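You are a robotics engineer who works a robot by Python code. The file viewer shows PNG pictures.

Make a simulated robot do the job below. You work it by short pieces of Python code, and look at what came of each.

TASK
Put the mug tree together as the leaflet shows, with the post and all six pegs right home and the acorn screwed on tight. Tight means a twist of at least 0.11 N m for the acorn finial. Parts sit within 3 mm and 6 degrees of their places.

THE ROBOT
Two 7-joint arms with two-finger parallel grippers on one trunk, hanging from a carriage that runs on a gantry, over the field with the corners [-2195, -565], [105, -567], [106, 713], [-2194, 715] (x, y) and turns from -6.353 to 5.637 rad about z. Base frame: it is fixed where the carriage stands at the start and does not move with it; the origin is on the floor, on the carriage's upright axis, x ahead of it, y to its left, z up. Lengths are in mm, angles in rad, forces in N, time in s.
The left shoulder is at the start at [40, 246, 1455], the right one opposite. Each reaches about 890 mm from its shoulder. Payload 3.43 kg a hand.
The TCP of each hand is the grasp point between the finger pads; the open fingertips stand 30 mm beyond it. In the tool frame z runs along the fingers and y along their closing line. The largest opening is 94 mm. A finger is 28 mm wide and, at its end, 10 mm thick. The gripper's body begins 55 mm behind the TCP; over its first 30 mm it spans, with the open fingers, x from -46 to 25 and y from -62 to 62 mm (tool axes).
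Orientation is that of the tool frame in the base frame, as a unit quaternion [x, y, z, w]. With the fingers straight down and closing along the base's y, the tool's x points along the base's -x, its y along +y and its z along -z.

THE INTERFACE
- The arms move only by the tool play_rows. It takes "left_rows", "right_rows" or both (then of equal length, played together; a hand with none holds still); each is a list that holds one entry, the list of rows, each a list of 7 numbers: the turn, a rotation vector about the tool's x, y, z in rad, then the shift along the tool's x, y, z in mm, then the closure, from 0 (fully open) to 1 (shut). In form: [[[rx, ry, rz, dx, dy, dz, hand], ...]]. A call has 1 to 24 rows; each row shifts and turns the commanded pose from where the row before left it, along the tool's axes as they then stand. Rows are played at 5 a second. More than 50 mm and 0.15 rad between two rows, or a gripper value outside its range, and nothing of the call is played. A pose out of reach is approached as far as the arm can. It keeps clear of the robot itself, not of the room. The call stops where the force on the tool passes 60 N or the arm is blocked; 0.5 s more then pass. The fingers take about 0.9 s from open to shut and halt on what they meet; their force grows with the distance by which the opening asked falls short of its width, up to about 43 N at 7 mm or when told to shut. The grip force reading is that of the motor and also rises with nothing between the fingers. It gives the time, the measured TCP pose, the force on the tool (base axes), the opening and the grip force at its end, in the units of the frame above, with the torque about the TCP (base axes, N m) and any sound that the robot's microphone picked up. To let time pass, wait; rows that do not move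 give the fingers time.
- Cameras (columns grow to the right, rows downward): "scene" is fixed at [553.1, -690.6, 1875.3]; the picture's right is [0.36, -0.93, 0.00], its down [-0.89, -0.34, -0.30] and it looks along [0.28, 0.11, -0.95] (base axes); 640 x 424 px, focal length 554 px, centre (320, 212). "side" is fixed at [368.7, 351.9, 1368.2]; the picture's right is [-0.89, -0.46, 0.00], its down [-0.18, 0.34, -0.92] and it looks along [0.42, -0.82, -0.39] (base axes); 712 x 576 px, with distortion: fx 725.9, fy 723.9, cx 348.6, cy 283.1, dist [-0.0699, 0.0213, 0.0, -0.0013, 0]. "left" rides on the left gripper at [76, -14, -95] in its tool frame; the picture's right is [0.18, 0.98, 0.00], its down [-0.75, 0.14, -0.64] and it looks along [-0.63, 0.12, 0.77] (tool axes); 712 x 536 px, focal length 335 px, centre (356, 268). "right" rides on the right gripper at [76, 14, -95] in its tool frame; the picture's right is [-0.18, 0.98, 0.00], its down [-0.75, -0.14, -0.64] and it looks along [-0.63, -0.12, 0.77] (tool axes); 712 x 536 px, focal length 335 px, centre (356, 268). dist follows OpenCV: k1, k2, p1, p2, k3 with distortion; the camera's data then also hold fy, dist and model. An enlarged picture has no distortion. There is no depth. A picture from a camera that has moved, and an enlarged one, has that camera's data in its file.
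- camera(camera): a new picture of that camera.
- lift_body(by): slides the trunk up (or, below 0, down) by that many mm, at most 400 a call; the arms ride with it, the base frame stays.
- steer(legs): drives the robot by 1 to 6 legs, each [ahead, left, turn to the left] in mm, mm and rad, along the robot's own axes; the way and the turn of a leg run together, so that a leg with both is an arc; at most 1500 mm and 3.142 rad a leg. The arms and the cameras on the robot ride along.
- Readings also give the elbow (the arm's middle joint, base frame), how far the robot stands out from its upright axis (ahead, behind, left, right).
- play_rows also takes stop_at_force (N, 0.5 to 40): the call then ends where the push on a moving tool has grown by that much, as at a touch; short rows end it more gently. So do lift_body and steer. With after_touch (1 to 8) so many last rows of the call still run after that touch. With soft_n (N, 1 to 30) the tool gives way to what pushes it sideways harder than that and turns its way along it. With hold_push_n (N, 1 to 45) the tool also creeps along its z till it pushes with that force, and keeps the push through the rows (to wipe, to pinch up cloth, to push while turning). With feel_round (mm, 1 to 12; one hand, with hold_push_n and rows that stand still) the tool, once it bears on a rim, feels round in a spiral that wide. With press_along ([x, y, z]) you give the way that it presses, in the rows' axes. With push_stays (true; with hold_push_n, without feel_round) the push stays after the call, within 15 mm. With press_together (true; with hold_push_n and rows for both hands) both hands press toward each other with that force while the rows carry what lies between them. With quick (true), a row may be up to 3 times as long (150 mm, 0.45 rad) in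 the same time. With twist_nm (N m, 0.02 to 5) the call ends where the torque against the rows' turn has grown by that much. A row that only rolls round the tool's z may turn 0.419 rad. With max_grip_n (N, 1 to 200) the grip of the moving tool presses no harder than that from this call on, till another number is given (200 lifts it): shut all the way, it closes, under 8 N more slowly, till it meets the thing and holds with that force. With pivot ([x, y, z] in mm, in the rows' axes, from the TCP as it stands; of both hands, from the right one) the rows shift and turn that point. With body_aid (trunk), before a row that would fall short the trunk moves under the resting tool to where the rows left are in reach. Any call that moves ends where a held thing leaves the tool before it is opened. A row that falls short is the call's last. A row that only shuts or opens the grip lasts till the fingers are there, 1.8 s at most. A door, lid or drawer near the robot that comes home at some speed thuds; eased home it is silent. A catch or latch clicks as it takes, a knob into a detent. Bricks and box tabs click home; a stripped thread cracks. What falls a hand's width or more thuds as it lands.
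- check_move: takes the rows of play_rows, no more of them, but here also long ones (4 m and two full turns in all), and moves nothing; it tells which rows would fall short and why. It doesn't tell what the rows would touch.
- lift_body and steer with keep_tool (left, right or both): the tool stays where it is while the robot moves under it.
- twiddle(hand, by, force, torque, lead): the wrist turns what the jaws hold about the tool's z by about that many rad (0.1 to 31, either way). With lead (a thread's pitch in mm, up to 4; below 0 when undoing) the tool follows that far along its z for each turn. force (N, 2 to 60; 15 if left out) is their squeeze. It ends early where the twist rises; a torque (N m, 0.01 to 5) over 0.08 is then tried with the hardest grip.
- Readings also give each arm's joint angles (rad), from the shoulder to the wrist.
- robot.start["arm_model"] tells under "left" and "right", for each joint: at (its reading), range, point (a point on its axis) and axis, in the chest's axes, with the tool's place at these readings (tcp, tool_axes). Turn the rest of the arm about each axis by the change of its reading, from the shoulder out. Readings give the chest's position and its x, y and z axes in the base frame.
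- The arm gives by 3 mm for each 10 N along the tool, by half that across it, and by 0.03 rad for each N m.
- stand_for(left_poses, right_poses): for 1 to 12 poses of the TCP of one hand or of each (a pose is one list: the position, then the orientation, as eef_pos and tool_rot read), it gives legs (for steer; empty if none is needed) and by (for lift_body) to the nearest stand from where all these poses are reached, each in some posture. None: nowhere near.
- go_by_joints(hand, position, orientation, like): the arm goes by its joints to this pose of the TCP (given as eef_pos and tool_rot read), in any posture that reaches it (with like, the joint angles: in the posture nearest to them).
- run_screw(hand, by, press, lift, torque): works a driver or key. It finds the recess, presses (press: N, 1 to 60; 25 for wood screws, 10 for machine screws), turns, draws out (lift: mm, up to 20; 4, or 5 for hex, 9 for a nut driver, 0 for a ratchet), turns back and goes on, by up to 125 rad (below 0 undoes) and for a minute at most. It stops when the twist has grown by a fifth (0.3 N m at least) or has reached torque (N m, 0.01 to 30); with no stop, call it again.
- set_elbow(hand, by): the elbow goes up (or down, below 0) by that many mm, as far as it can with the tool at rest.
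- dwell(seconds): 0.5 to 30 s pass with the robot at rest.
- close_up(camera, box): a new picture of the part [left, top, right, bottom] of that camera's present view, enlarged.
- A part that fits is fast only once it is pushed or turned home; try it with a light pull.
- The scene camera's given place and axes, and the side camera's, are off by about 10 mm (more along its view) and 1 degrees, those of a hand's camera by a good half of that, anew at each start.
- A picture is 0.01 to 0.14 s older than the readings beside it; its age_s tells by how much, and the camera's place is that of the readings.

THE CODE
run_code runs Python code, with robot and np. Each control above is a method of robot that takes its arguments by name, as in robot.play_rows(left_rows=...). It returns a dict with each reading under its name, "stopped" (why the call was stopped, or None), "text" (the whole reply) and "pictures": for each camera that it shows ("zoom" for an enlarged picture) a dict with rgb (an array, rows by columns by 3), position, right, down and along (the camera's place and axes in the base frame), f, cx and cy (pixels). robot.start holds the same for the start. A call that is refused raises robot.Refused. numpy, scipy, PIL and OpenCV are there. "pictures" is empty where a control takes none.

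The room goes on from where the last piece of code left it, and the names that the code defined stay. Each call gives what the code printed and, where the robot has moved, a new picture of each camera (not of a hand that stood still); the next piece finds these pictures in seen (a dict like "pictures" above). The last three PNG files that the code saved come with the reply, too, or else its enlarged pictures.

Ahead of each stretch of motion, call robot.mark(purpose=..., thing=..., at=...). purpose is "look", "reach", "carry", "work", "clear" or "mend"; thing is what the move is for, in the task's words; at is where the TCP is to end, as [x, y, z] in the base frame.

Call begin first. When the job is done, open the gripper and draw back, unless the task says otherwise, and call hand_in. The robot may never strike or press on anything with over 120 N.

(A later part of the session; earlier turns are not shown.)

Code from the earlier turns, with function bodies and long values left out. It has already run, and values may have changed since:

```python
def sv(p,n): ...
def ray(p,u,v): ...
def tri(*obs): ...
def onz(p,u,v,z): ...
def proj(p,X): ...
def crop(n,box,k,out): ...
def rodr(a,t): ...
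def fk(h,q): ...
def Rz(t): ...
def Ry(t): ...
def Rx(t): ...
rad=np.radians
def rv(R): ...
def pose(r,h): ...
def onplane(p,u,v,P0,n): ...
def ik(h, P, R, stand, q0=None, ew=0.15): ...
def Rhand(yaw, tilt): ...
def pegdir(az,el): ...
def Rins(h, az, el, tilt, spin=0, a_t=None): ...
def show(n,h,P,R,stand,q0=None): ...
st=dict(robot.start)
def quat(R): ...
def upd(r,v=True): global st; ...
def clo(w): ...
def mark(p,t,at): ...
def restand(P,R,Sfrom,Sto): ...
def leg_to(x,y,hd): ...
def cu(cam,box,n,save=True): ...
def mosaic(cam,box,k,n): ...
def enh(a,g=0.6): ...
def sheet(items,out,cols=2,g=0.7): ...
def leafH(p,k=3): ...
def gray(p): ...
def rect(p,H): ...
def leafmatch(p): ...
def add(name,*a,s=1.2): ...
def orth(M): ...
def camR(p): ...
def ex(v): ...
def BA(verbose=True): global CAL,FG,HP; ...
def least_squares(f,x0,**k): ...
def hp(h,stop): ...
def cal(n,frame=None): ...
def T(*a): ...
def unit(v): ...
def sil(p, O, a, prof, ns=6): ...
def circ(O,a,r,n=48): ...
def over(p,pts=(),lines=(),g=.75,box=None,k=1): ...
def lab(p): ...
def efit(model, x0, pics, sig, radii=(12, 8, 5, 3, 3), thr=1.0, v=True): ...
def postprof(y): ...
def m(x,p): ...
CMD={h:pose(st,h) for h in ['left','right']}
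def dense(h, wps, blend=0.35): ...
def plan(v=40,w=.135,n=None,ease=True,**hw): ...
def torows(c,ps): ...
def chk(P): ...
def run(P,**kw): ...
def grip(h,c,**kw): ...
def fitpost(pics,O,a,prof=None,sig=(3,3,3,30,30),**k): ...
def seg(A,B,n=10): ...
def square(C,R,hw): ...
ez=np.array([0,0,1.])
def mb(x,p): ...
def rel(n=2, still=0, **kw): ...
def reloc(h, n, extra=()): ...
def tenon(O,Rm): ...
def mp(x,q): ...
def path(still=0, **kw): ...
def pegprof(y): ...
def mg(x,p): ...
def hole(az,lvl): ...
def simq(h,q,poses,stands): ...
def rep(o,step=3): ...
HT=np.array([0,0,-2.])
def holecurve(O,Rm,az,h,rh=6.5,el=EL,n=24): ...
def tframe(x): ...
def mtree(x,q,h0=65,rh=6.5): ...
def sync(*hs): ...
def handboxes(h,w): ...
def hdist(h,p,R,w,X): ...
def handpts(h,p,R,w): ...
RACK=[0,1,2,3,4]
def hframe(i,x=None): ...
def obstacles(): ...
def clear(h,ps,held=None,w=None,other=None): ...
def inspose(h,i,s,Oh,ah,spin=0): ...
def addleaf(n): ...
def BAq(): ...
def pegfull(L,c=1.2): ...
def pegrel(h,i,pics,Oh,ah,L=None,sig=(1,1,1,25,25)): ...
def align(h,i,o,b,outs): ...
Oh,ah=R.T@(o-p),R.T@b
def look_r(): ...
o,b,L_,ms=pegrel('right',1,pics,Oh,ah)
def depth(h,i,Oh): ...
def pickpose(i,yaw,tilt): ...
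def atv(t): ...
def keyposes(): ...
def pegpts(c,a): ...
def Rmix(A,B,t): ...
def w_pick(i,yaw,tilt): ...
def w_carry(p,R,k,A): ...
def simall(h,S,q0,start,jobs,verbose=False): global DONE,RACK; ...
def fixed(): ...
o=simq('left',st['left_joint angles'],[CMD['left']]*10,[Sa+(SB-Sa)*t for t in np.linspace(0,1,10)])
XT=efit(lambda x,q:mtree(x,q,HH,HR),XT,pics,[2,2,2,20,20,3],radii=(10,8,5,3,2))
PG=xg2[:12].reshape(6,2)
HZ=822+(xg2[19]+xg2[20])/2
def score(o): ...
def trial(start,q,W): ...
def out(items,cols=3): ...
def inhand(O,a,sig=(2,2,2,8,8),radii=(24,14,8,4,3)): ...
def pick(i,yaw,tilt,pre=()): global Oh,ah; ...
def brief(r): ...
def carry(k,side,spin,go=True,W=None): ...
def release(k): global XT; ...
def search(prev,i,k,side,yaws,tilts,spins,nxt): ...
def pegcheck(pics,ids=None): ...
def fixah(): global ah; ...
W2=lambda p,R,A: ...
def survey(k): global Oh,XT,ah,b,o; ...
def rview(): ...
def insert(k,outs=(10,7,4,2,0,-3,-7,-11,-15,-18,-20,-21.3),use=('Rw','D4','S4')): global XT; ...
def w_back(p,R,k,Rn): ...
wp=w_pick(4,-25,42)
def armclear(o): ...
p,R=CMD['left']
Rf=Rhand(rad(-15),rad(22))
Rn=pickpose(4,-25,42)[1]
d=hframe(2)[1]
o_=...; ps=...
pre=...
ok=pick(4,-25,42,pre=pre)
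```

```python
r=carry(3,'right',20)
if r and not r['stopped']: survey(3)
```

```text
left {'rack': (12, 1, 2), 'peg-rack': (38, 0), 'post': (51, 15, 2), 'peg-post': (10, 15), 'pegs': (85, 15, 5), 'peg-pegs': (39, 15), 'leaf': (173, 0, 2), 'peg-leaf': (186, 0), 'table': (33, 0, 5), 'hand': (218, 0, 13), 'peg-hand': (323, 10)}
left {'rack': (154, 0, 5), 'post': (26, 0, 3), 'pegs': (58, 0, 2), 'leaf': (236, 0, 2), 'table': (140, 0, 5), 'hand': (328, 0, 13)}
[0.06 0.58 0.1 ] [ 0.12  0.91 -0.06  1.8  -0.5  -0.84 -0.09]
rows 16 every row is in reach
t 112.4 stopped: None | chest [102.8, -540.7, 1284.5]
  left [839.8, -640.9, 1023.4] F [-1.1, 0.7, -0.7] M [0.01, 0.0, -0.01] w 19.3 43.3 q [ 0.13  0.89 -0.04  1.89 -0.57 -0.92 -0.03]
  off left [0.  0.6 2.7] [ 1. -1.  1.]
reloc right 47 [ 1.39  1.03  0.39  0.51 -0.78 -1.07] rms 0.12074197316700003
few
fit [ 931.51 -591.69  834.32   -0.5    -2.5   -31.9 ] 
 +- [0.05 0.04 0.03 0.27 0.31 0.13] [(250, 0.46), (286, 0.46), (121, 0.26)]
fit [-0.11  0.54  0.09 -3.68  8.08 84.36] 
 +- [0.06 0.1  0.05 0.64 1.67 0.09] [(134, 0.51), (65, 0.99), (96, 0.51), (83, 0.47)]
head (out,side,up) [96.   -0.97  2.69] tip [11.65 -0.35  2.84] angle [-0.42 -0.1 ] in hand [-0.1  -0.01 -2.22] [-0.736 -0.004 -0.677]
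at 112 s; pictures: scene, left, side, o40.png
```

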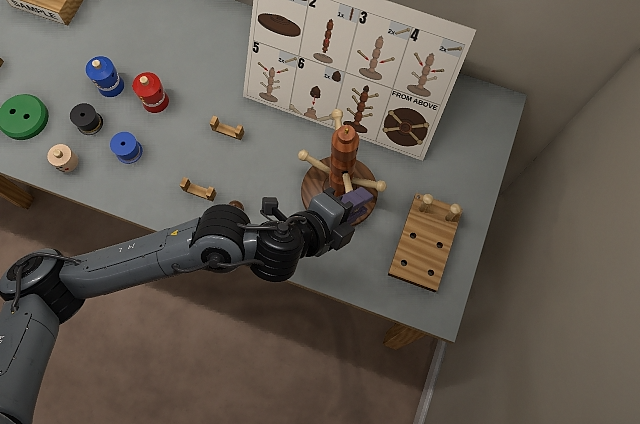

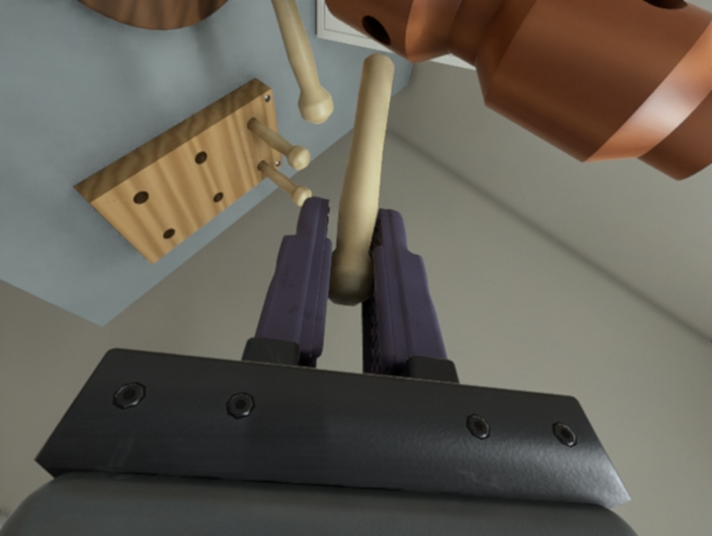

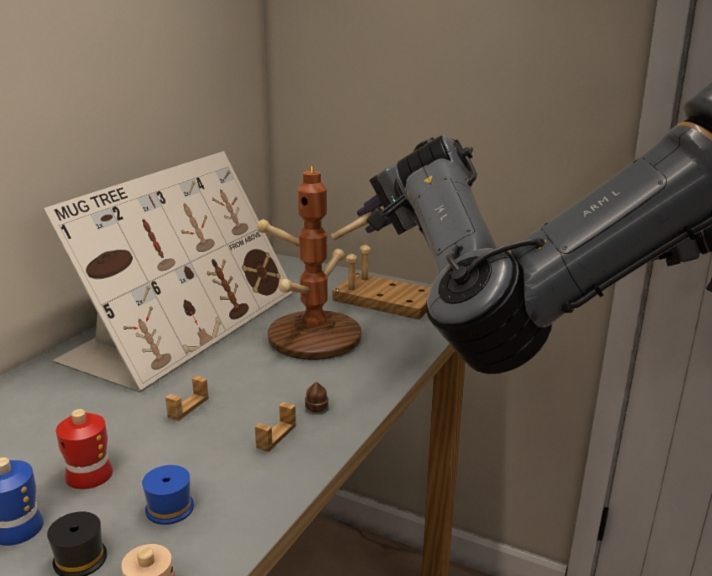

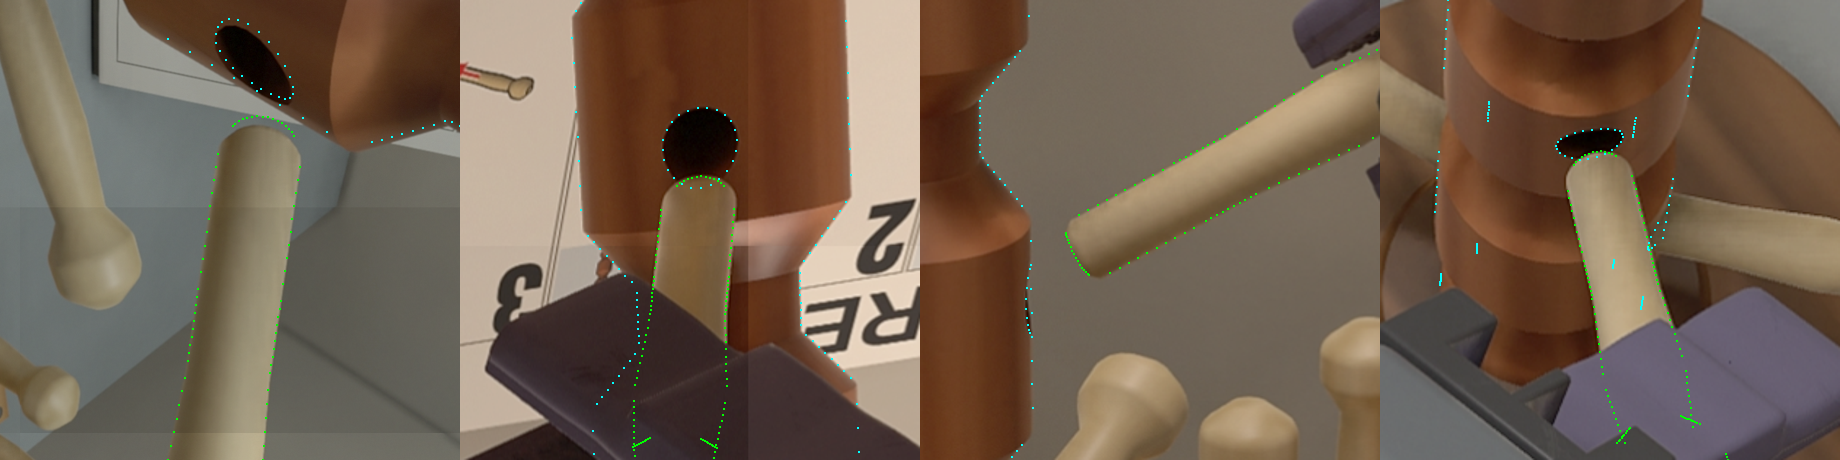

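```python
o=o-1.35*b
if insert(3,outs=(9,6.5,4,2,0,-3,-7,-11,-15,-18,-20,-21.3),use=('D4','S4'))<63.7: release(3)
```

```text
t 115.4 stopped: None | chest [102.8, -540.8, 1284.6]
  left [864.5, -629.6, 1003.6] F [-1.03, -0.25, 1.98] M [0.06, -0.1, 0.01] w 19.3 43.6 q [ 0.12  0.91 -0.06  1.8  -0.48 -0.85 -0.09]
reloc right 45 [ 1.37  1.04  0.42  0.76 -0.88 -1.23] rms 0.1293789949464464
fit [ 931.47 -591.69  834.47   -4.77    6.46  -32.36] 
 +- [0.05 0.04 0.04 0.27 0.31 0.15] [(231, 0.43), (287, 0.3), (93, 0.53)]
head vs hole [63.61  1.26 -2.6 ]
seen [62.85  2.04 -1.94] [ 1.96 -1.62]
t 116.2 stopped: None | chest [102.8, -540.7, 1284.5]
  left [863.7, -628.8, 1003.3] F [-0.65, -0.08, 1.16] M [-0.02, -0.01, 0.02] w 37.3 0.0 q [ 0.12  0.91 -0.06  1.8  -0.5  -0.85 -0.09]
reloc right 33 [ 1.32  1.    0.28  0.53 -0.55 -1.07] rms 0.12083750274033732
fit [ 931.42 -591.63  834.3    -0.3    -2.49  -32.11] 
 +- [0.05 0.05 0.04 0.31 0.33 0.16] [(172, 0.36), (286, 0.3), (104, 0.52)]
peg 1 out, side deg, sag deg [63.35 -0.79 -3.48]
peg 0 out, side deg, sag deg [63.21 -0.78 -3.6 ]
peg 2 out, side deg, sag deg [63.25  0.2  -3.59]
peg 3 out, side deg, sag deg [63.48  0.66 -2.72]
at 116 s; pictures: scene, left, side, o41.png
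```

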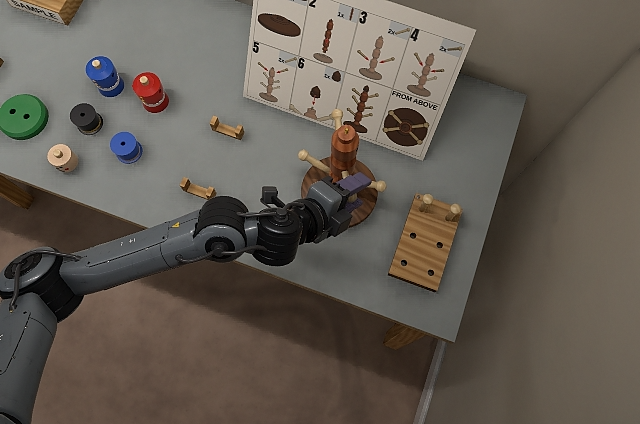

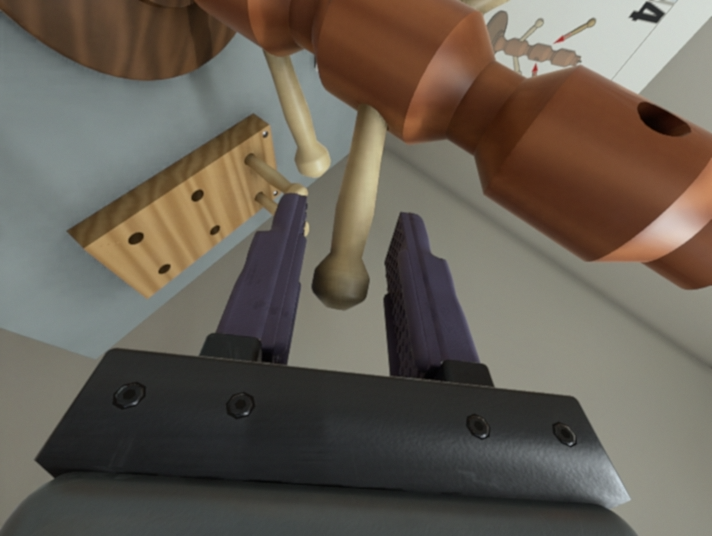

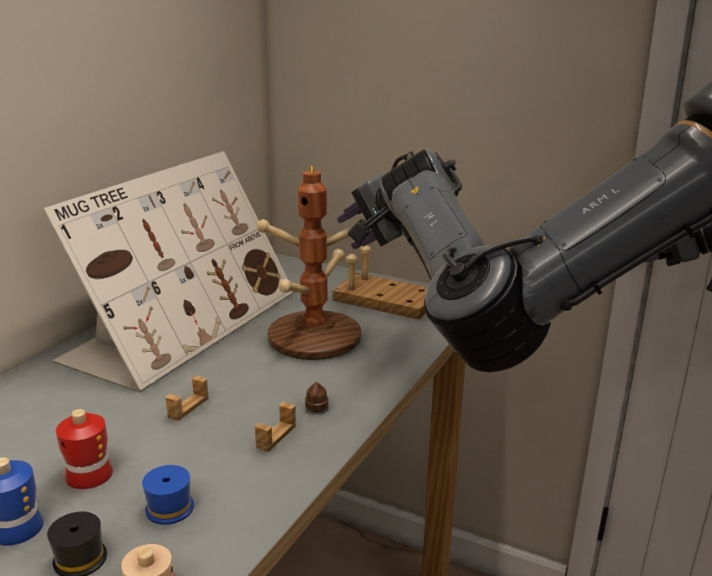

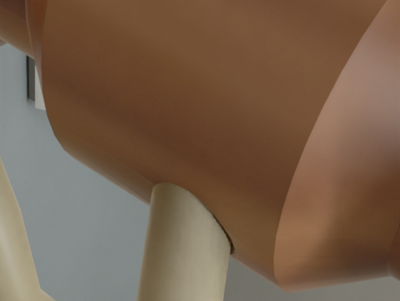

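```python
sync();p,R=CMD['left']
for i,yaw,tilt in[(0,-12,40),(0,0,40),(0,10,40),(3,-15,36),(3,0,36)]:
    wp=w_pick(i,yaw,tilt);Rn=wp[0][1]
    pre=[(p-62*R[:,2],R,clo(37)),(np.array([770,-680,1030.]),Rmix(R,Rn,.45),clo(37)),(np.array([815,-770,985.]),Rmix(R,Rn,.95),clo(37))]
    o_,ps=trial(CMD['left'],st['left_joint angles'],pre+wp);print(i,yaw,np.round(score(o_),2),'arm',armclear(o_),o_[-1][0].round(2));clear('left',plan(v=12,w=.05,left=pre+wp)['left'])
```

```text
0 -12 [0.09 0.46 0.18] arm 45 [ 0.74  0.38 -0.44  0.82  0.1  -0.8   0.79]
left {'rack': (7, 44, 2), 'post': (27, 0, 2), 'pegs': (6, 0, 3), 'leaf': (97, 48, 2), 'table': (30, 48, 5), 'hand': (180, 32, 9)}
0 0 [0.06 0.46 0.18] arm 72 [ 0.84  0.34 -0.6   0.67  0.22 -0.9   0.96]
left {'rack': (7, 47, 2), 'post': (27, 0, 2), 'pegs': (6, 0, 3), 'leaf': (101, 51, 2), 'table': (31, 51, 5), 'hand': (164, 34, 9)}
0 10 [0.09 0.38 0.2 ] arm 93 [ 0.97  0.25 -0.71  0.42  0.25 -0.94  1.13]
left {'rack': (7, 49, 2), 'post': (27, 0, 2), 'pegs': (6, 0, 3), 'leaf': (105, 53, 2), 'table': (31, 53, 5), 'hand': (156, 35, 9)}
3 -15 [0.06 0.46 0.22] arm 87 [ 0.89  0.26 -0.54  0.52  0.16 -0.62  0.78]
left {'rack': (7, 44, 5), 'post': (27, 0, 2), 'pegs': (6, 0, 3), 'leaf': (118, 48, 2), 'table': (28, 48, 8), 'hand': (181, 32, 9)}
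3 0 [7.19 0.16 0.41] arm 114 [ 1.09  0.18 -1.03  0.22 -0.   -0.74  1.44]
left {'rack': (7, 47, 2), 'post': (27, 0, 2), 'pegs': (6, 0, 3), 'leaf': (118, 51, 2), 'table': (28, 51, 8), 'hand': (161, 34, 9)}
at 116 s; pictures: none, as the robot has not moved
```

```python
def pick(i,yaw,tilt,pre=()):
    global Oh,ah
    sync();wp=w_pick(i,yaw,tilt);P=plan(v=36,left=list(pre)+wp);chk(P)
    mark('reach','peg',wp[1][0]);r=run(P)
    if r['stopped']: return False
    p,R=pose(st,'left');O0=R.T@(np.array([*PG[i],HZ])-p);print('by reading',O0.round(2))
    Oh,ah,im=inhand(O0,R.T@ez);e=Oh-HT
    if np.abs(e).max()>6: out([im]);return False
    if abs(e[0]-.4)>1.9 or abs(e[1])>1.8 or abs(e[2])>3.5:
        rel(left=R@e,n=1);Oh=HT.copy()
    grip('left',1.);Oh,ah,im2=inhand(Oh*[1,0,1],ah,radii=(12,8,4,3));out([im,im2]);RACK.remove(i);fixah();return True
Rn=pickpose(0,-3,40)[1]
pre=[(p-62*R[:,2],R,clo(37)),(np.array([770,-680,1030.]),Rmix(R,Rn,.45),clo(37)),(np.array([815,-770,985.]),Rmix(R,Rn,.95),clo(37))]
W4=lambda p,R,A:[(p+[0,0,42],R)]+[(np.array(v,float),Rmix(R,A[1],t)) for v,t in [([900,-775,990],.05),([790,-720,1060],.25),([790,-510,1110],.75),(A[0]+[-30,22,14],1)]]+[A]
if pick(0,-3,40,pre=pre):
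    for sp in(20,35): carry(4,'left',sp,go=False,W=W4)
```

```text
rows 20 every row is in reach
t 120.8 stopped: None | chest [102.7, -540.7, 1284.5]
  left [953.5, -764.0, 881.0] F [-0.1, 0.2, 0.7] M [-0.01, -0.03, -0.01] w 37.3 0.0 q [ 0.81  0.34 -0.55  0.71  0.21 -0.87  0.89]
  off left [ 1.2  0.2 -1.3] [ 6.  1. -2.]
by reading [-0.27 -0.3  -3.74]
in hand [ 0.54  0.07 -2.78] [-0.775  0.006 -0.632]
t 121.6 stopped: None | chest [102.8, -540.7, 1284.5]
  left [953.6, -763.9, 881.1] F [0.03, -0.01, -0.37] M [-0.01, 0.0, -0.01] w 19.3 42.8 q [ 0.81  0.34 -0.55  0.71  0.21 -0.87  0.89]
in hand [ 0.02  0.08 -2.65] [-0.79   0.02  -0.612]
left {'rack': (20, 0, 6), 'peg-rack': (34, 0), 'post': (59, 21, 5), 'peg-post': (10, 21), 'pegs': (30, 0, 0), 'peg-pegs': (66, 13), 'leaf': (102, 0, 2), 'peg-leaf': (107, 0), 'table': (35, 0, 5), 'hand': (194, 8, 8), 'peg-hand': (298, 9)}
left {'rack': (320, 0, 2), 'post': (28, 0, 5), 'pegs': (61, 0, 2), 'leaf': (213, 0, 2), 'table': (214, 0, 2), 'hand': (430, 0, 8)}
[0.1  0.3  0.17] [ 0.92 -0.08  1.11  1.7   0.45 -1.41 -0.11]
rows 22 every row is in reach
left {'rack': (20, 0, 6), 'peg-rack': (34, 0), 'post': (60, 21, 5), 'peg-post': (10, 21), 'pegs': (30, 0, 0), 'peg-pegs': (67, 21), 'leaf': (102, 0, 2), 'peg-leaf': (107, 0), 'table': (35, 0, 5), 'hand': (195, 8, 8), 'peg-hand': (297, 9)}
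left {'rack': (320, 0, 5), 'post': (30, 0, 5), 'pegs': (65, 0, 5), 'leaf': (213, 0, 5), 'table': (214, 0, 2), 'hand': (444, 0, 8)}
[0.09 0.21 0.16] [ 0.73  0.12  0.75  1.62  0.67 -1.53  0.25]
rows 22 every row is in reach
at 122 s; pictures: scene, left, side, o42.png
```

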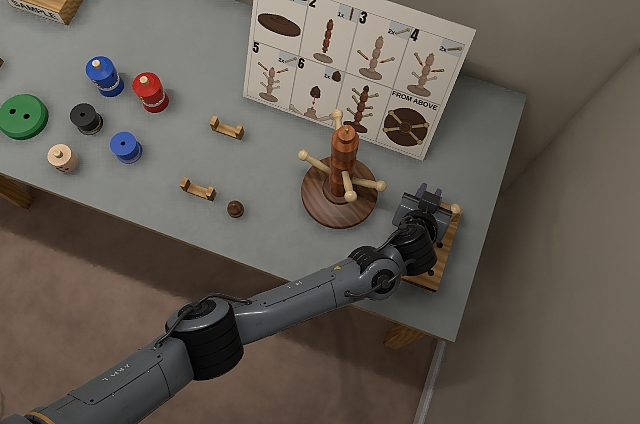

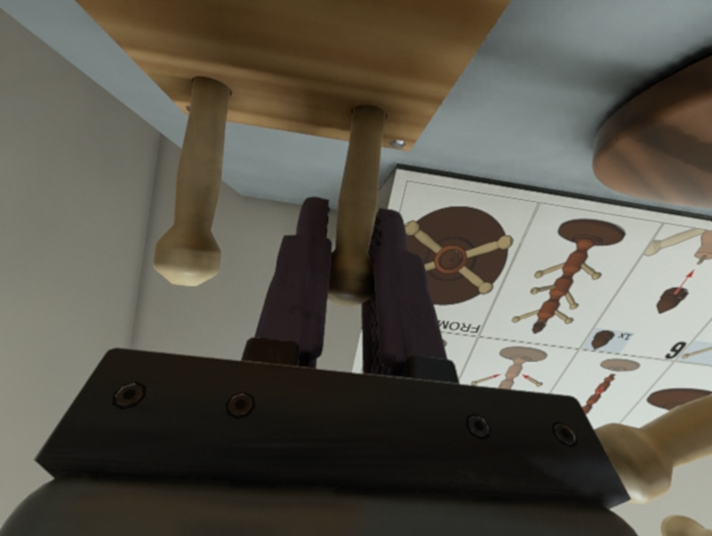

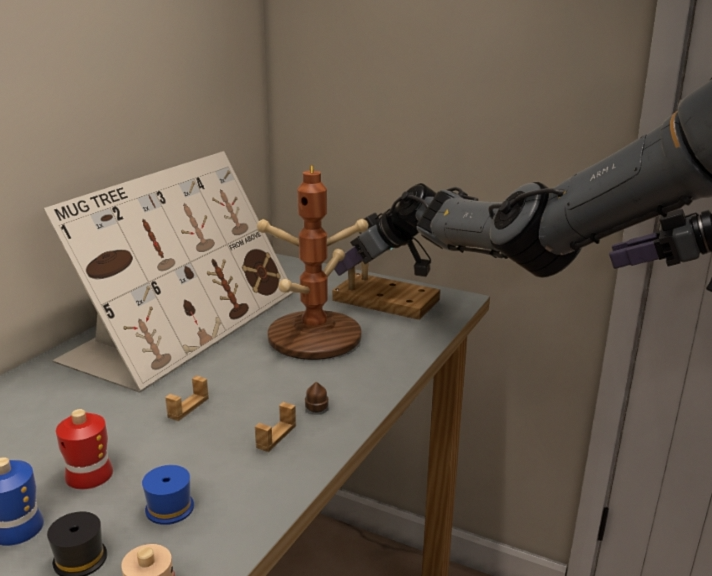

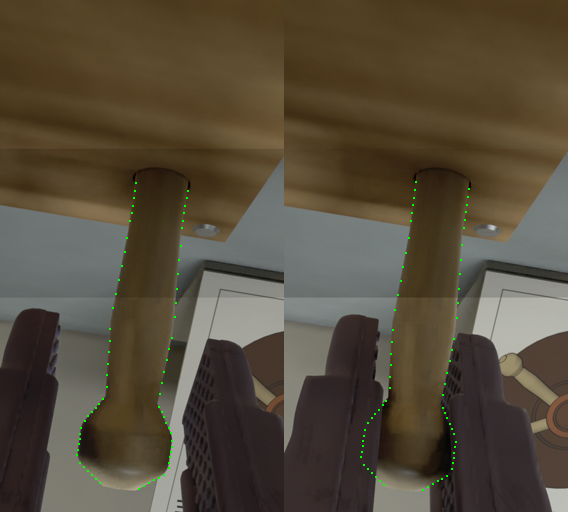

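```python
r=carry(4,'left',27,W=W4)
if r and not r['stopped']: survey(4)
```

```text
left {'rack': (20, 0, 6), 'peg-rack': (34, 0), 'post': (59, 21, 5), 'peg-post': (10, 21), 'pegs': (30, 0, 0), 'peg-pegs': (67, 13), 'leaf': (102, 0, 2), 'peg-leaf': (107, 0), 'table': (35, 0, 5), 'hand': (195, 8, 8), 'peg-hand': (298, 9)}
left {'rack': (320, 0, 5), 'post': (29, 0, 5), 'pegs': (63, 0, 2), 'leaf': (216, 0, 2), 'table': (214, 0, 2), 'hand': (436, 0, 8)}
[0.09 0.29 0.16] [ 0.82  0.    0.92  1.67  0.56 -1.45  0.06]
rows 22 every row is in reach
t 126.5 stopped: None | chest [104.4, -541.1, 1284.1]
  left [933.9, -487.3, 1094.7] F [0.1, -0.3, -1.8] M [-0.03, 0.05, 0.01] w 19.3 43.1 q [ 0.81  0.06  0.93  1.69  0.55 -1.54  0.08]
  off left [-2.6  0.2 -0.7] [-3.  1. -0.]
reloc right 47 [ 1.66  0.82  0.61  0.94 -0.94 -1.22] rms 0.12860237723558562
reloc left 40 [0.84 0.08 2.14 3.01 0.2  1.  ] rms 0.16685668917758692
fit [ 931.46 -591.7   834.29   -0.8    -2.56  -32.18] 
 +- [0.05 0.04 0.03 0.24 0.33 0.15] [(282, 0.29), (263, 0.46), (107, 0.49)]
fit [-0.42 -0.19  0.41  2.09  5.67 83.04] 
 +- [0.06 0.05 0.05 0.67 1.51 0.07] [(126, 0.44), (139, 0.5), (70, 1.01), (119, 0.5)]
head (out,side,up) [95.89  2.29  1.71] tip [12.85  1.75  1.98] angle [ 0.37 -0.19] in hand [ 0.37 -0.14 -3.1 ] [-0.762  0.014 -0.648]
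at 126 s; pictures: scene, left, side, o43.png
```

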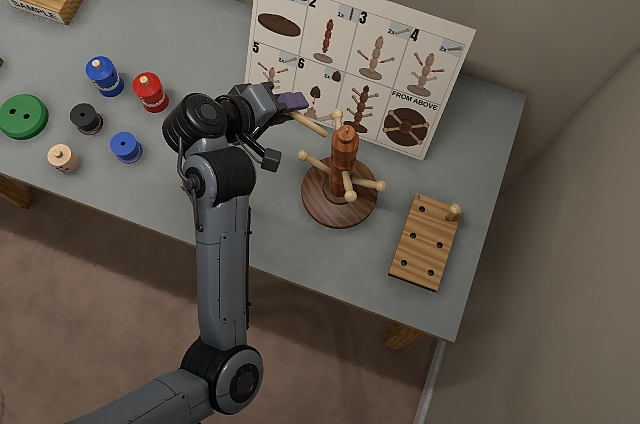

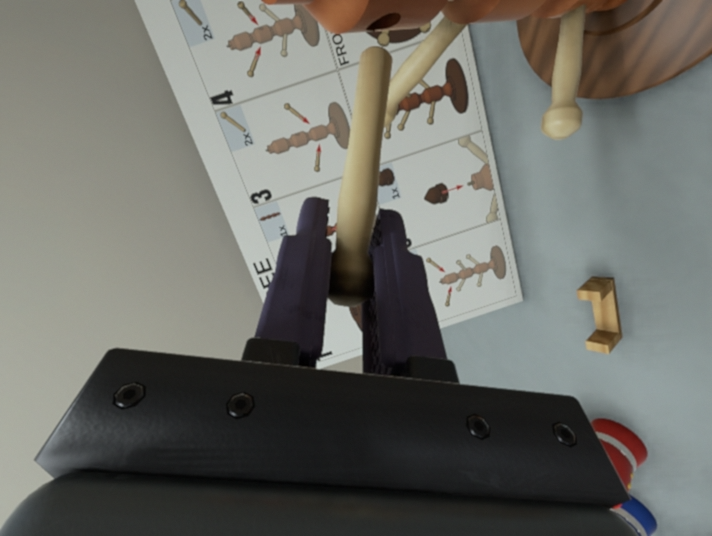

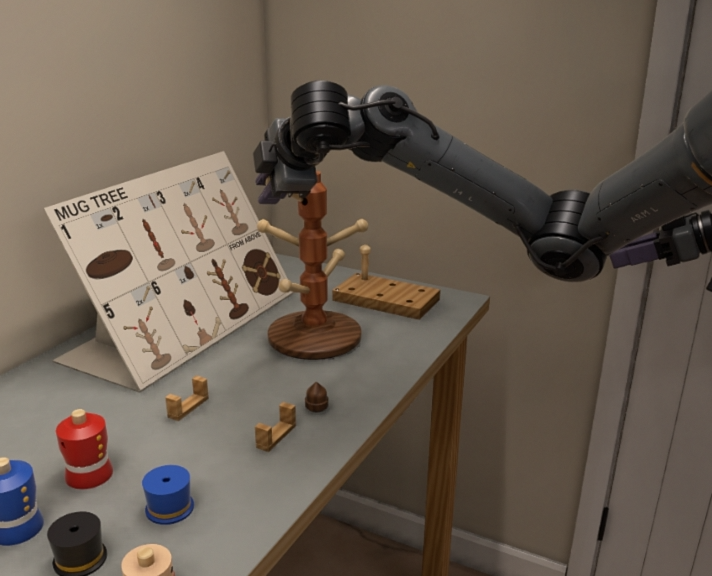

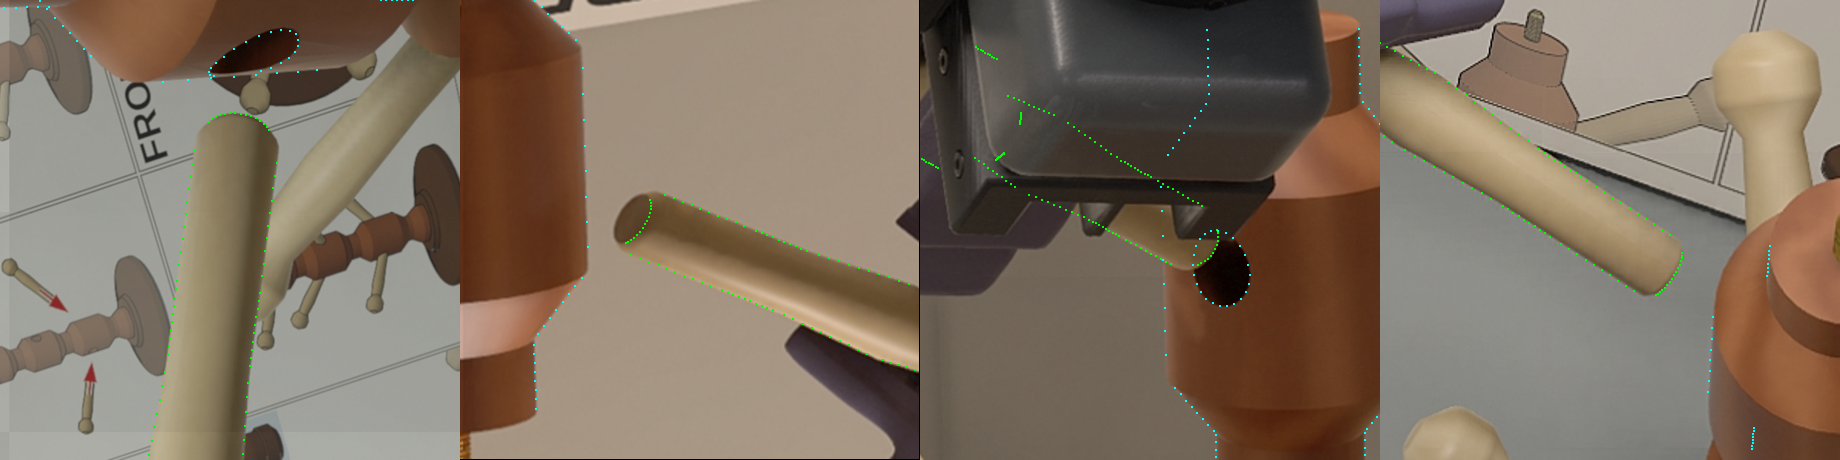

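```python
if insert(4,outs=(9.5,6.5,4,2,0,-3,-7,-11,-15,-18,-20,-21.6),use=('Rw','S4'))<63.7: release(4)
```

```text
t 128.8 stopped: stopped in row 9 (left hand): the force on the tool changed by as much as was asked; the commanded pose now lies on the row's line, as far along as the tool got | chest [104.5, -541.1, 1284.1]
  left [937.1, -502.0, 1083.8] F [0.4, -0.2, -0.3] M [0.01, 0.02, -0.02] w 19.3 42.9 q [ 0.81  0.03  0.93  1.67  0.54 -1.49  0.08]
  > stopped in row 9 (left hand): the force on the tool changed by as much as was asked; the commanded pose now lies on the row's line, as far along as the tool got
reloc right 47 [ 1.27  0.98  0.27  0.76 -0.54 -0.98] rms 0.12709033498034417
fit [ 931.37 -591.53  834.28   -0.6    -2.73  -31.67] 
 +- [0.05 0.04 0.04 0.24 0.34 0.17] [(281, 0.27), (258, 0.46), (110, 0.5)]
head vs hole [76.53 -1.57 -2.18]
seen [76.65 -1.35 -0.95] [-0.79 -0.63]
at 129 s; pictures: scene, left, side, o44.png
```

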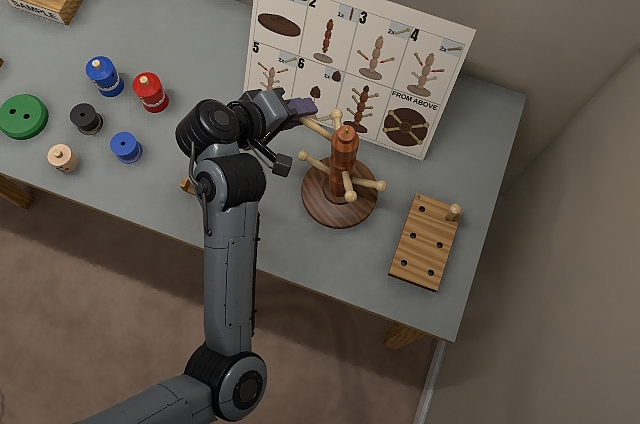

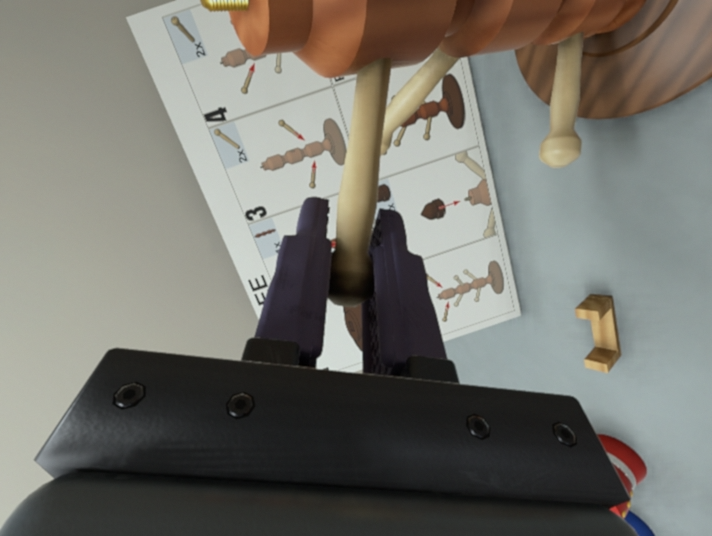

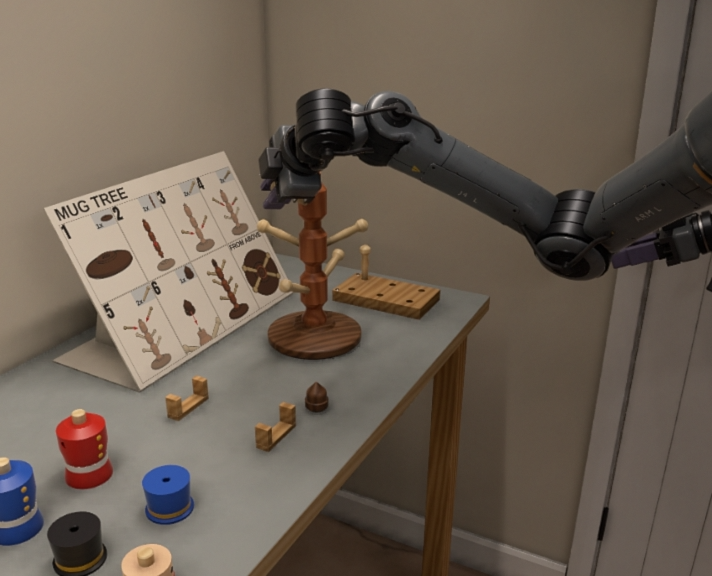

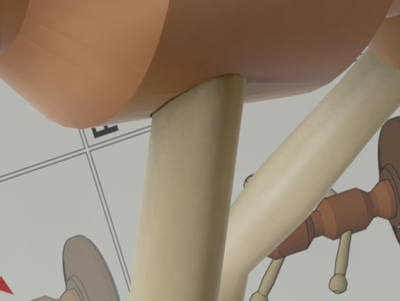

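```python
mosaic('left',[100,0,712,350],3,'Lw');reloc('left','Lw')
o,b,L_,ms=pegrel('left',4,[cal(n) for n in['Lw','Rw','S4']],Oh,ah,L=83)
if insert(4,outs=(-7,-9,-12,-15,-18,-20,-21.5),use=('Rw','S4'))<63.7: release(4)
```

```text
reloc left 34 [ 0.02 -0.2   1.18  2.73  0.63  1.02] rms 0.5202439522757872
fit [ -0.15  -0.11  -0.02   4.68 -16.19  83.  ] 
 +- [0.08 0.06 0.05 0.7  1.91 3.  ] [(112, 0.25), (121, 0.26), (119, 0.28)]
head (out,side,up) [76.85 -1.44 -1.03] tip [-6.14 -0.06 -0.06] angle [-0.96 -0.67] in hand [ 0.54 -0.12 -3.14] [-0.772  0.019 -0.635]
t 130.7 stopped: None | chest [104.6, -541.0, 1284.1]
  left [935.2, -516.0, 1078.8] F [0.19, 0.72, 1.02] M [-0.08, -0.01, -0.01] w 19.3 42.7 q [ 0.8  -0.01  0.92  1.68  0.55 -1.44  0.09]
reloc right 47 [ 1.34  1.02  0.48  0.66 -0.74 -1.17] rms 0.12263487846567936
fit [ 931.39 -591.52  834.42    5.15   -3.78  -31.75] 
 +- [0.05 0.04 0.04 0.26 0.39 0.17] [(289, 0.28), (244, 0.47), (107, 0.5)]
head vs hole [62.75 -0.11 -0.7 ]
seen [62.9   0.04 -0.91] [ 0.18 -0.53]
t 131.7 stopped: None | chest [104.5, -541.1, 1284.1]
  left [935.1, -516.5, 1078.3] F [0.03, 0.01, 0.98] M [0.03, 0.01, 0.01] w 37.1 0.0 q [ 0.79  0.    0.91  1.68  0.55 -1.44  0.09]
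reloc right 36 [ 1.49  0.99  0.38  0.55 -0.7  -1.09] rms 0.11861649159766584
fit [ 931.35 -591.49  834.3    -0.53   -2.36  -31.64] 
 +- [0.05 0.04 0.04 0.28 0.41 0.17] [(244, 0.27), (245, 0.46), (113, 0.49)]
peg 1 out, side deg, sag deg [63.33 -0.79 -3.52]
peg 0 out, side deg, sag deg [63.24 -0.73 -3.58]
peg 2 out, side deg, sag deg [63.23  0.25 -3.6 ]
peg 3 out, side deg, sag deg [63.31  0.11 -2.71]
peg 4 out, side deg, sag deg [63.33 -0.32 -3.4 ]
at 132 s; pictures: scene, left, side, o45.png
```

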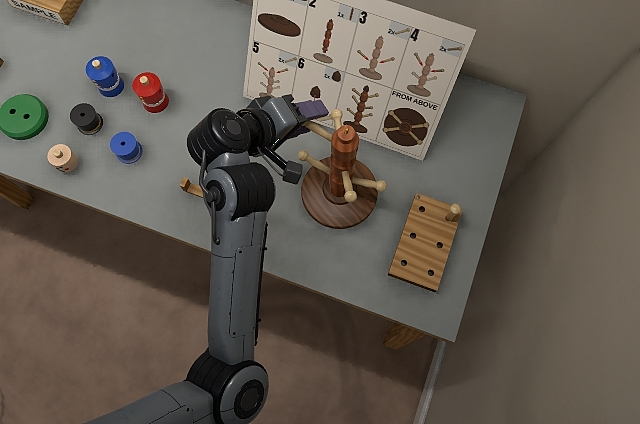

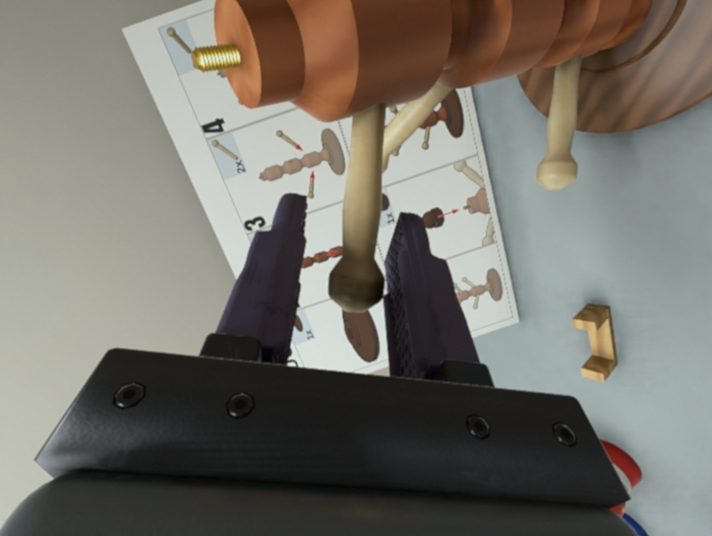

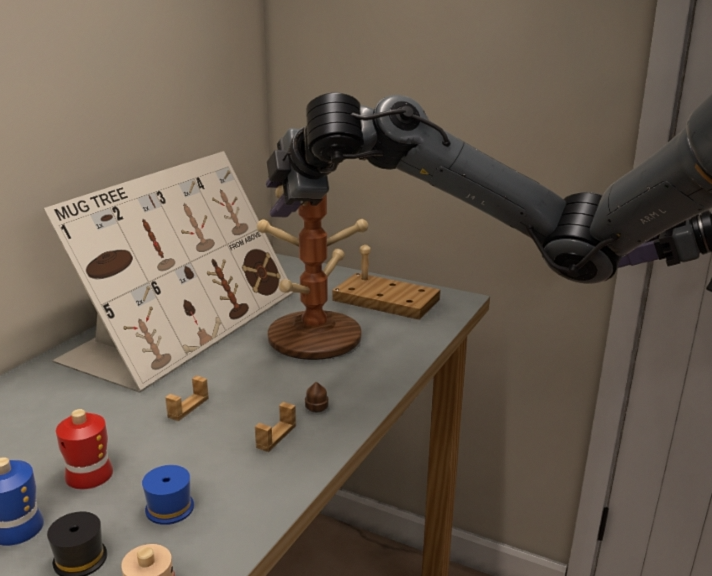

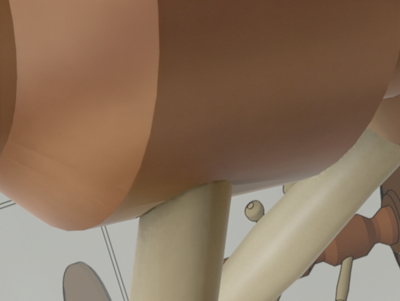

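```python
cu('left',[160,10,278,99],'stud',False);q=cal('stud');O_,Rm_=tframe(XT)
out([over(q,[np.array([O_+Rm_@[0,0,h] for h in range(255,270)])])])
sync();p,R=CMD['left']
W5=lambda p,R,A:[(p+[0,0,42],R)]+[(np.array(v,float),Rmix(R,A[1],t)) for v,t in [([925,-790,1000],.3),(A[0]+[-2,-35,14],.97)]]+[A]
for yaw,tilt in[(-20,36)]:
    wp=w_pick(3,yaw,tilt);Rn=wp[0][1]
    pre=[(p-62*R[:,2],R,clo(37)),(np.array([805,-500,1105.]),Rmix(R,Rn,.45),clo(37)),(np.array([770,-690,1045.]),Rmix(R,Rn,.9),clo(37)),(np.array([830,-790,975.]),Rn,clo(37))]
    o1,ps=trial(CMD['left'],st['left_joint angles'],pre+wp);print(np.round(score(o1),2),'arm',armclear(o1),o1[-1][0].round(2));clear('left',plan(v=12,w=.05,left=pre+wp)['left'])
    for spin in(25,40,55):
        A=inspose('right',5,95,HT,atv(tilt),spin);B=inspose('right',5,62,HT,atv(tilt),spin);C=(B[0]-48*B[1][:,2]+12*hframe(5)[1],B[1])
        o2,ps=trial(wp[1][:2],o1[-1][0],W5(*wp[1][:2],A)+[B]);o3,_=trial(B,o2[-1][0],[C]);print(spin,np.round(score(o2),2),armclear(o2),o2[-1][0].round(2),np.round(score(o3),2))
```

```text
[0.1  0.3  0.22] arm 79 [ 0.82  0.21 -0.26  0.6   0.19 -0.57  0.45]
left {'rack': (7, 53, 5), 'post': (30, 0, 5), 'pegs': (7, 0, 3), 'leaf': (118, 57, 2), 'table': (29, 57, 8), 'hand': (179, 41, 9)}
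25 [0.07 0.33 0.19] 78 [ 0.87  0.69 -0.67  1.33  0.1  -1.66 -0.06] [0.06 0.21 0.05]
40 [0.05 0.31 0.19] 78 [ 0.82  0.56 -0.31  1.29 -0.22 -1.69 -0.17] [0.06 0.18 0.05]
55 [0.1  0.24 0.18] 78 [ 0.88  0.44 -0.03  1.16 -0.5  -1.76 -0.26] [0.06 0.11 0.05]
at 132 s; pictures: o46.png
```

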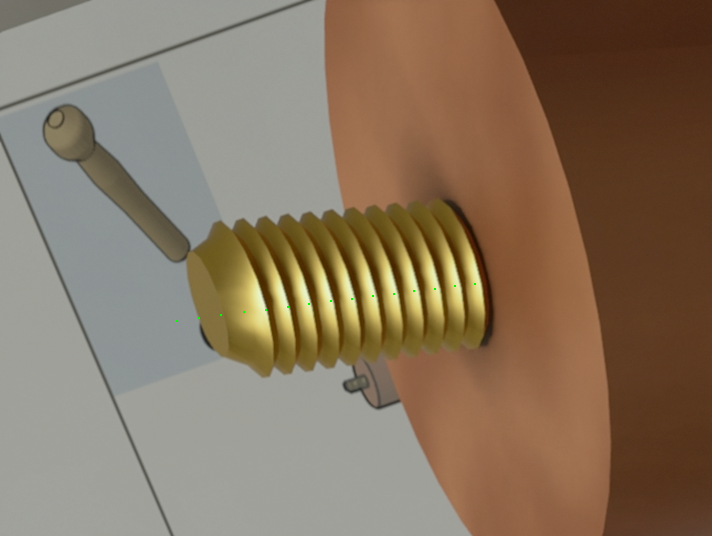

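```python
if pick(3,-20,36,pre=pre) and 18.5<st['left_grip_width']<20.5:
    r=carry(5,'right',35,W=W5)
    if r and not r['stopped']: survey(5)
```

```text
rows 21 every row is in reach
t 136.6 stopped: None | chest [104.4, -541.1, 1284.1]
  left [953.0, -821.2, 882.2] F [-0.3, 0.8, 0.1] M [0.0, 0.04, -0.02] w 37.1 0.0 q [ 0.83  0.2  -0.24  0.58  0.2  -0.55  0.43]
  off left [ 0.8 -0.5 -0.2] [-2. -2. -2.]
by reading [ 0.33  0.2  -2.86]
in hand [ 0.4   0.77 -2.05] [-0.811  0.    -0.585]
t 137.3 stopped: None | chest [104.5, -541.1, 1284.1]
  left [952.2, -821.7, 882.2] F [0.19, -0.09, 0.28] M [0.01, -0.06, 0.01] w 19.2 42.9 q [ 0.83  0.2  -0.24  0.59  0.2  -0.55  0.43]
in hand [-0.78  0.23 -0.43] [-0.856 -0.01  -0.518]
left {'post': (62, 12, 2), 'peg-post': (10, 12), 'pegs': (72, 0, 0), 'peg-pegs': (39, 12), 'leaf': (127, 0, 2), 'peg-leaf': (133, 0), 'table': (33, 0, 8), 'hand': (257, 0, 13), 'peg-hand': (418, 5)}
left {'post': (31, 0, 2), 'pegs': (62, 0, 2), 'leaf': (217, 0, 2), 'table': (214, 0, 5), 'hand': (353, 0, 13)}
[0.07 0.31 0.19] [ 0.82  0.61 -0.42  1.33 -0.09 -1.68 -0.15]
rows 13 every row is in reach
t 140.4 stopped: None | chest [104.5, -541.1, 1284.1]
  left [928.3, -694.5, 1097.1] F [-0.5, -0.1, 0.1] M [0.0, -0.02, 0.01] w 19.1 42.7 q [ 0.91  0.57 -0.48  1.25 -0.07 -1.69 -0.15]
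  off left [0.8 1.4 0.6] [1. 2. 4.]
reloc right 47 [ 1.5   1.12  0.46  0.49 -0.79 -1.1 ] rms 0.12129931434952944
reloc left 34 [-0.11 -0.1   0.72 -1.72 -0.52  0.05] rms 0.220248452262538
fit [ 931.38 -591.53  834.28   -0.94   -2.6   -31.79] 
 +- [0.05 0.04 0.04 0.23 0.31 0.16] [(286, 0.31), (272, 0.46), (119, 0.49)]
fit [-2.33  1.17  0.82 -5.77 17.8  82.78] 
 +- [0.07 0.06 0.05 0.61 1.6  0.08] [(134, 0.5), (110, 0.28), (111, 0.47), (91, 0.23)]
head (out,side,up) [94.07 -1.42  3.02] tip [11.29 -0.42  2.78] angle [-0.7   0.17] in hand [ 1.23 -0.07 -2.27] [-0.8   -0.012 -0.6  ]
at 140 s; pictures: scene, left, side, o47.png, o48.png
```

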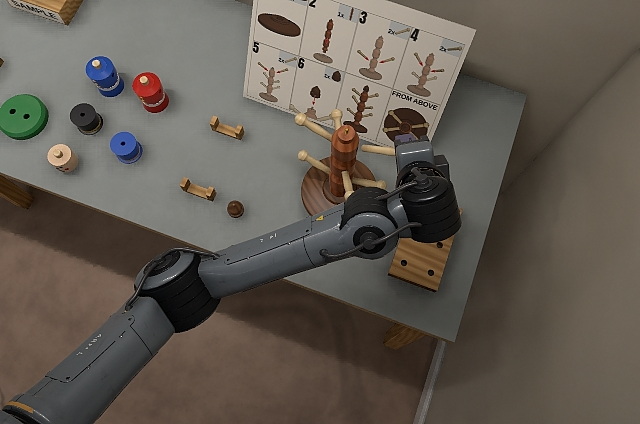

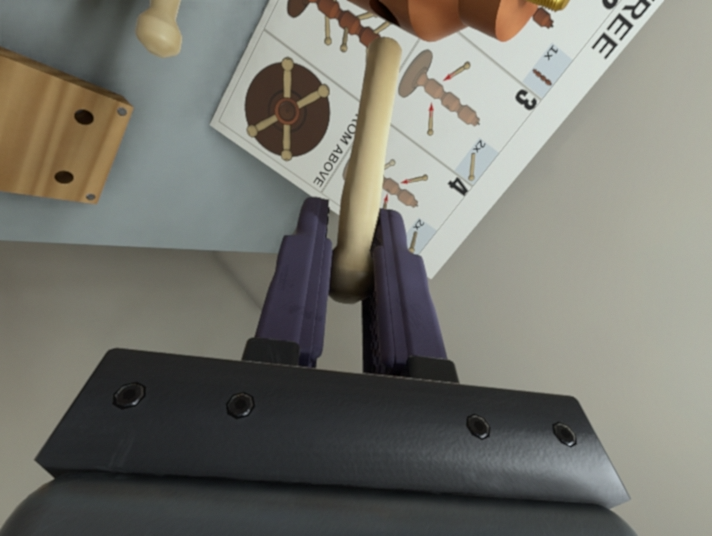

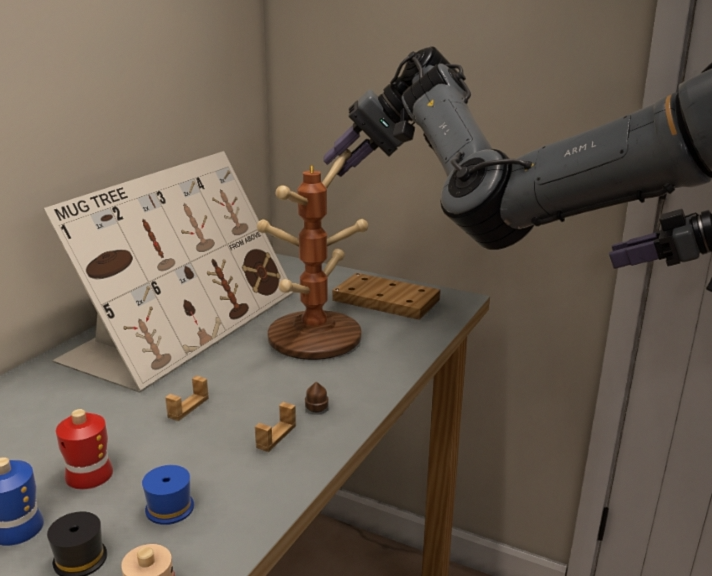

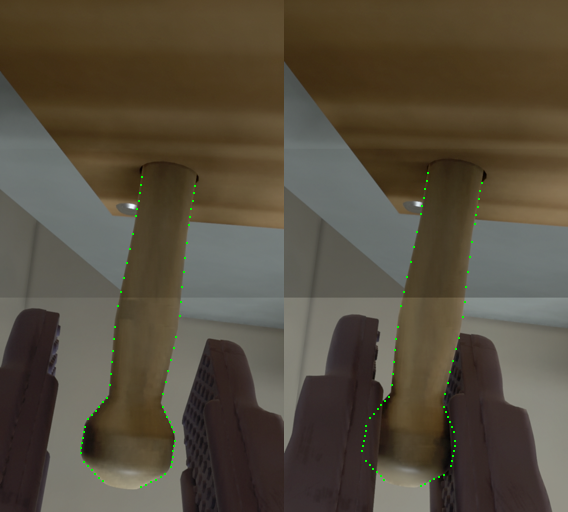

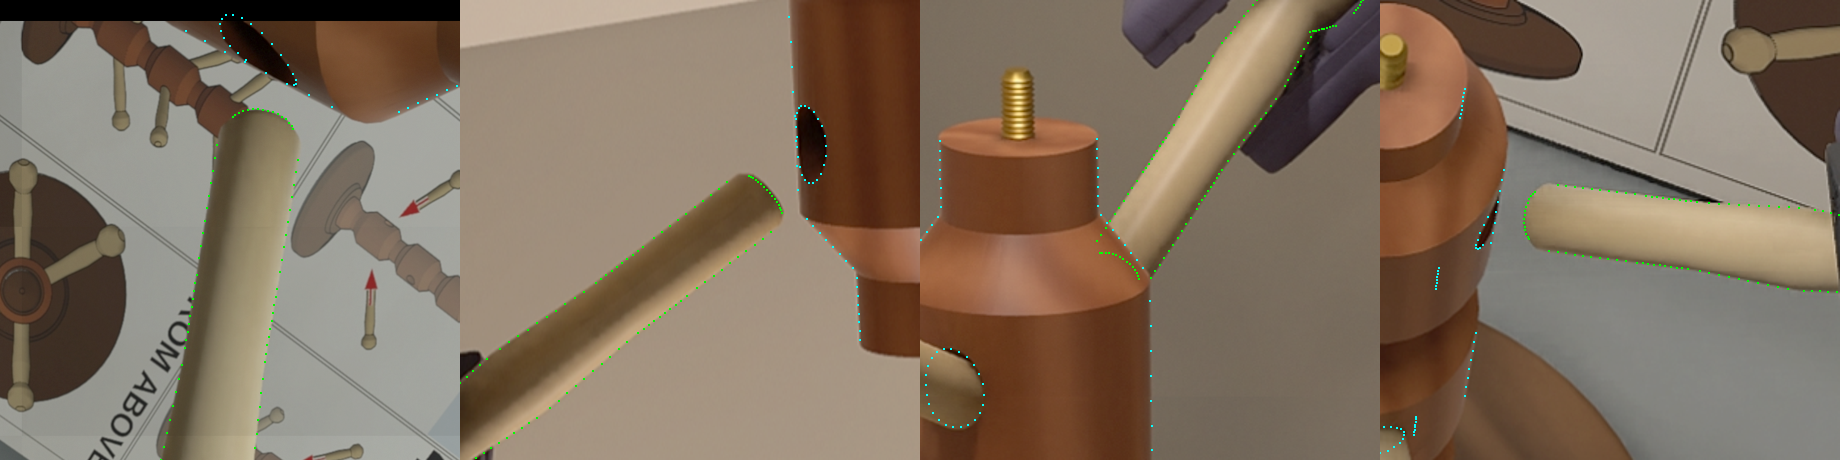

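```python
m_,d=hframe(5);up=np.cross(d,unit(np.cross(ez,d)));o=o-.4*up
if insert(5,outs=(8.5,6,4,2,0,-3,-7,-11,-15,-18,-20,-21.5),use=('Rw','D4','S4'))<63.7: release(5)
```

```text
t 142.6 stopped: stopped in row 9 (left hand): the force on the tool changed by as much as was asked; the commanded pose now lies on the row's line, as far along as the tool got | chest [104.5, -541.0, 1284.0]
  left [929.7, -681.8, 1085.5] F [-0.5, -0.1, -0.5] M [-0.02, 0.02, -0.02] w 19.1 43.0 q [ 0.87  0.59 -0.47  1.27 -0.07 -1.68 -0.14]
  > stopped in row 9 (left hand): the force on the tool changed by as much as was asked; the commanded pose now lies on the row's line, as far along as the tool got
reloc right 48 [ 1.25  0.73  0.31  0.66 -0.49 -1.22] rms 0.13040919497698916
fit [ 931.37 -591.51  834.4    -5.48   -7.43  -31.93] 
 +- [0.05 0.04 0.04 0.25 0.32 0.18] [(282, 0.46), (274, 0.45), (120, 0.5)]
head vs hole [77.5   1.16 -2.23]
seen [77.56  0.89 -1.21] [ 0.83 -1.16]
at 143 s; pictures: scene, left, side, o49.png
```

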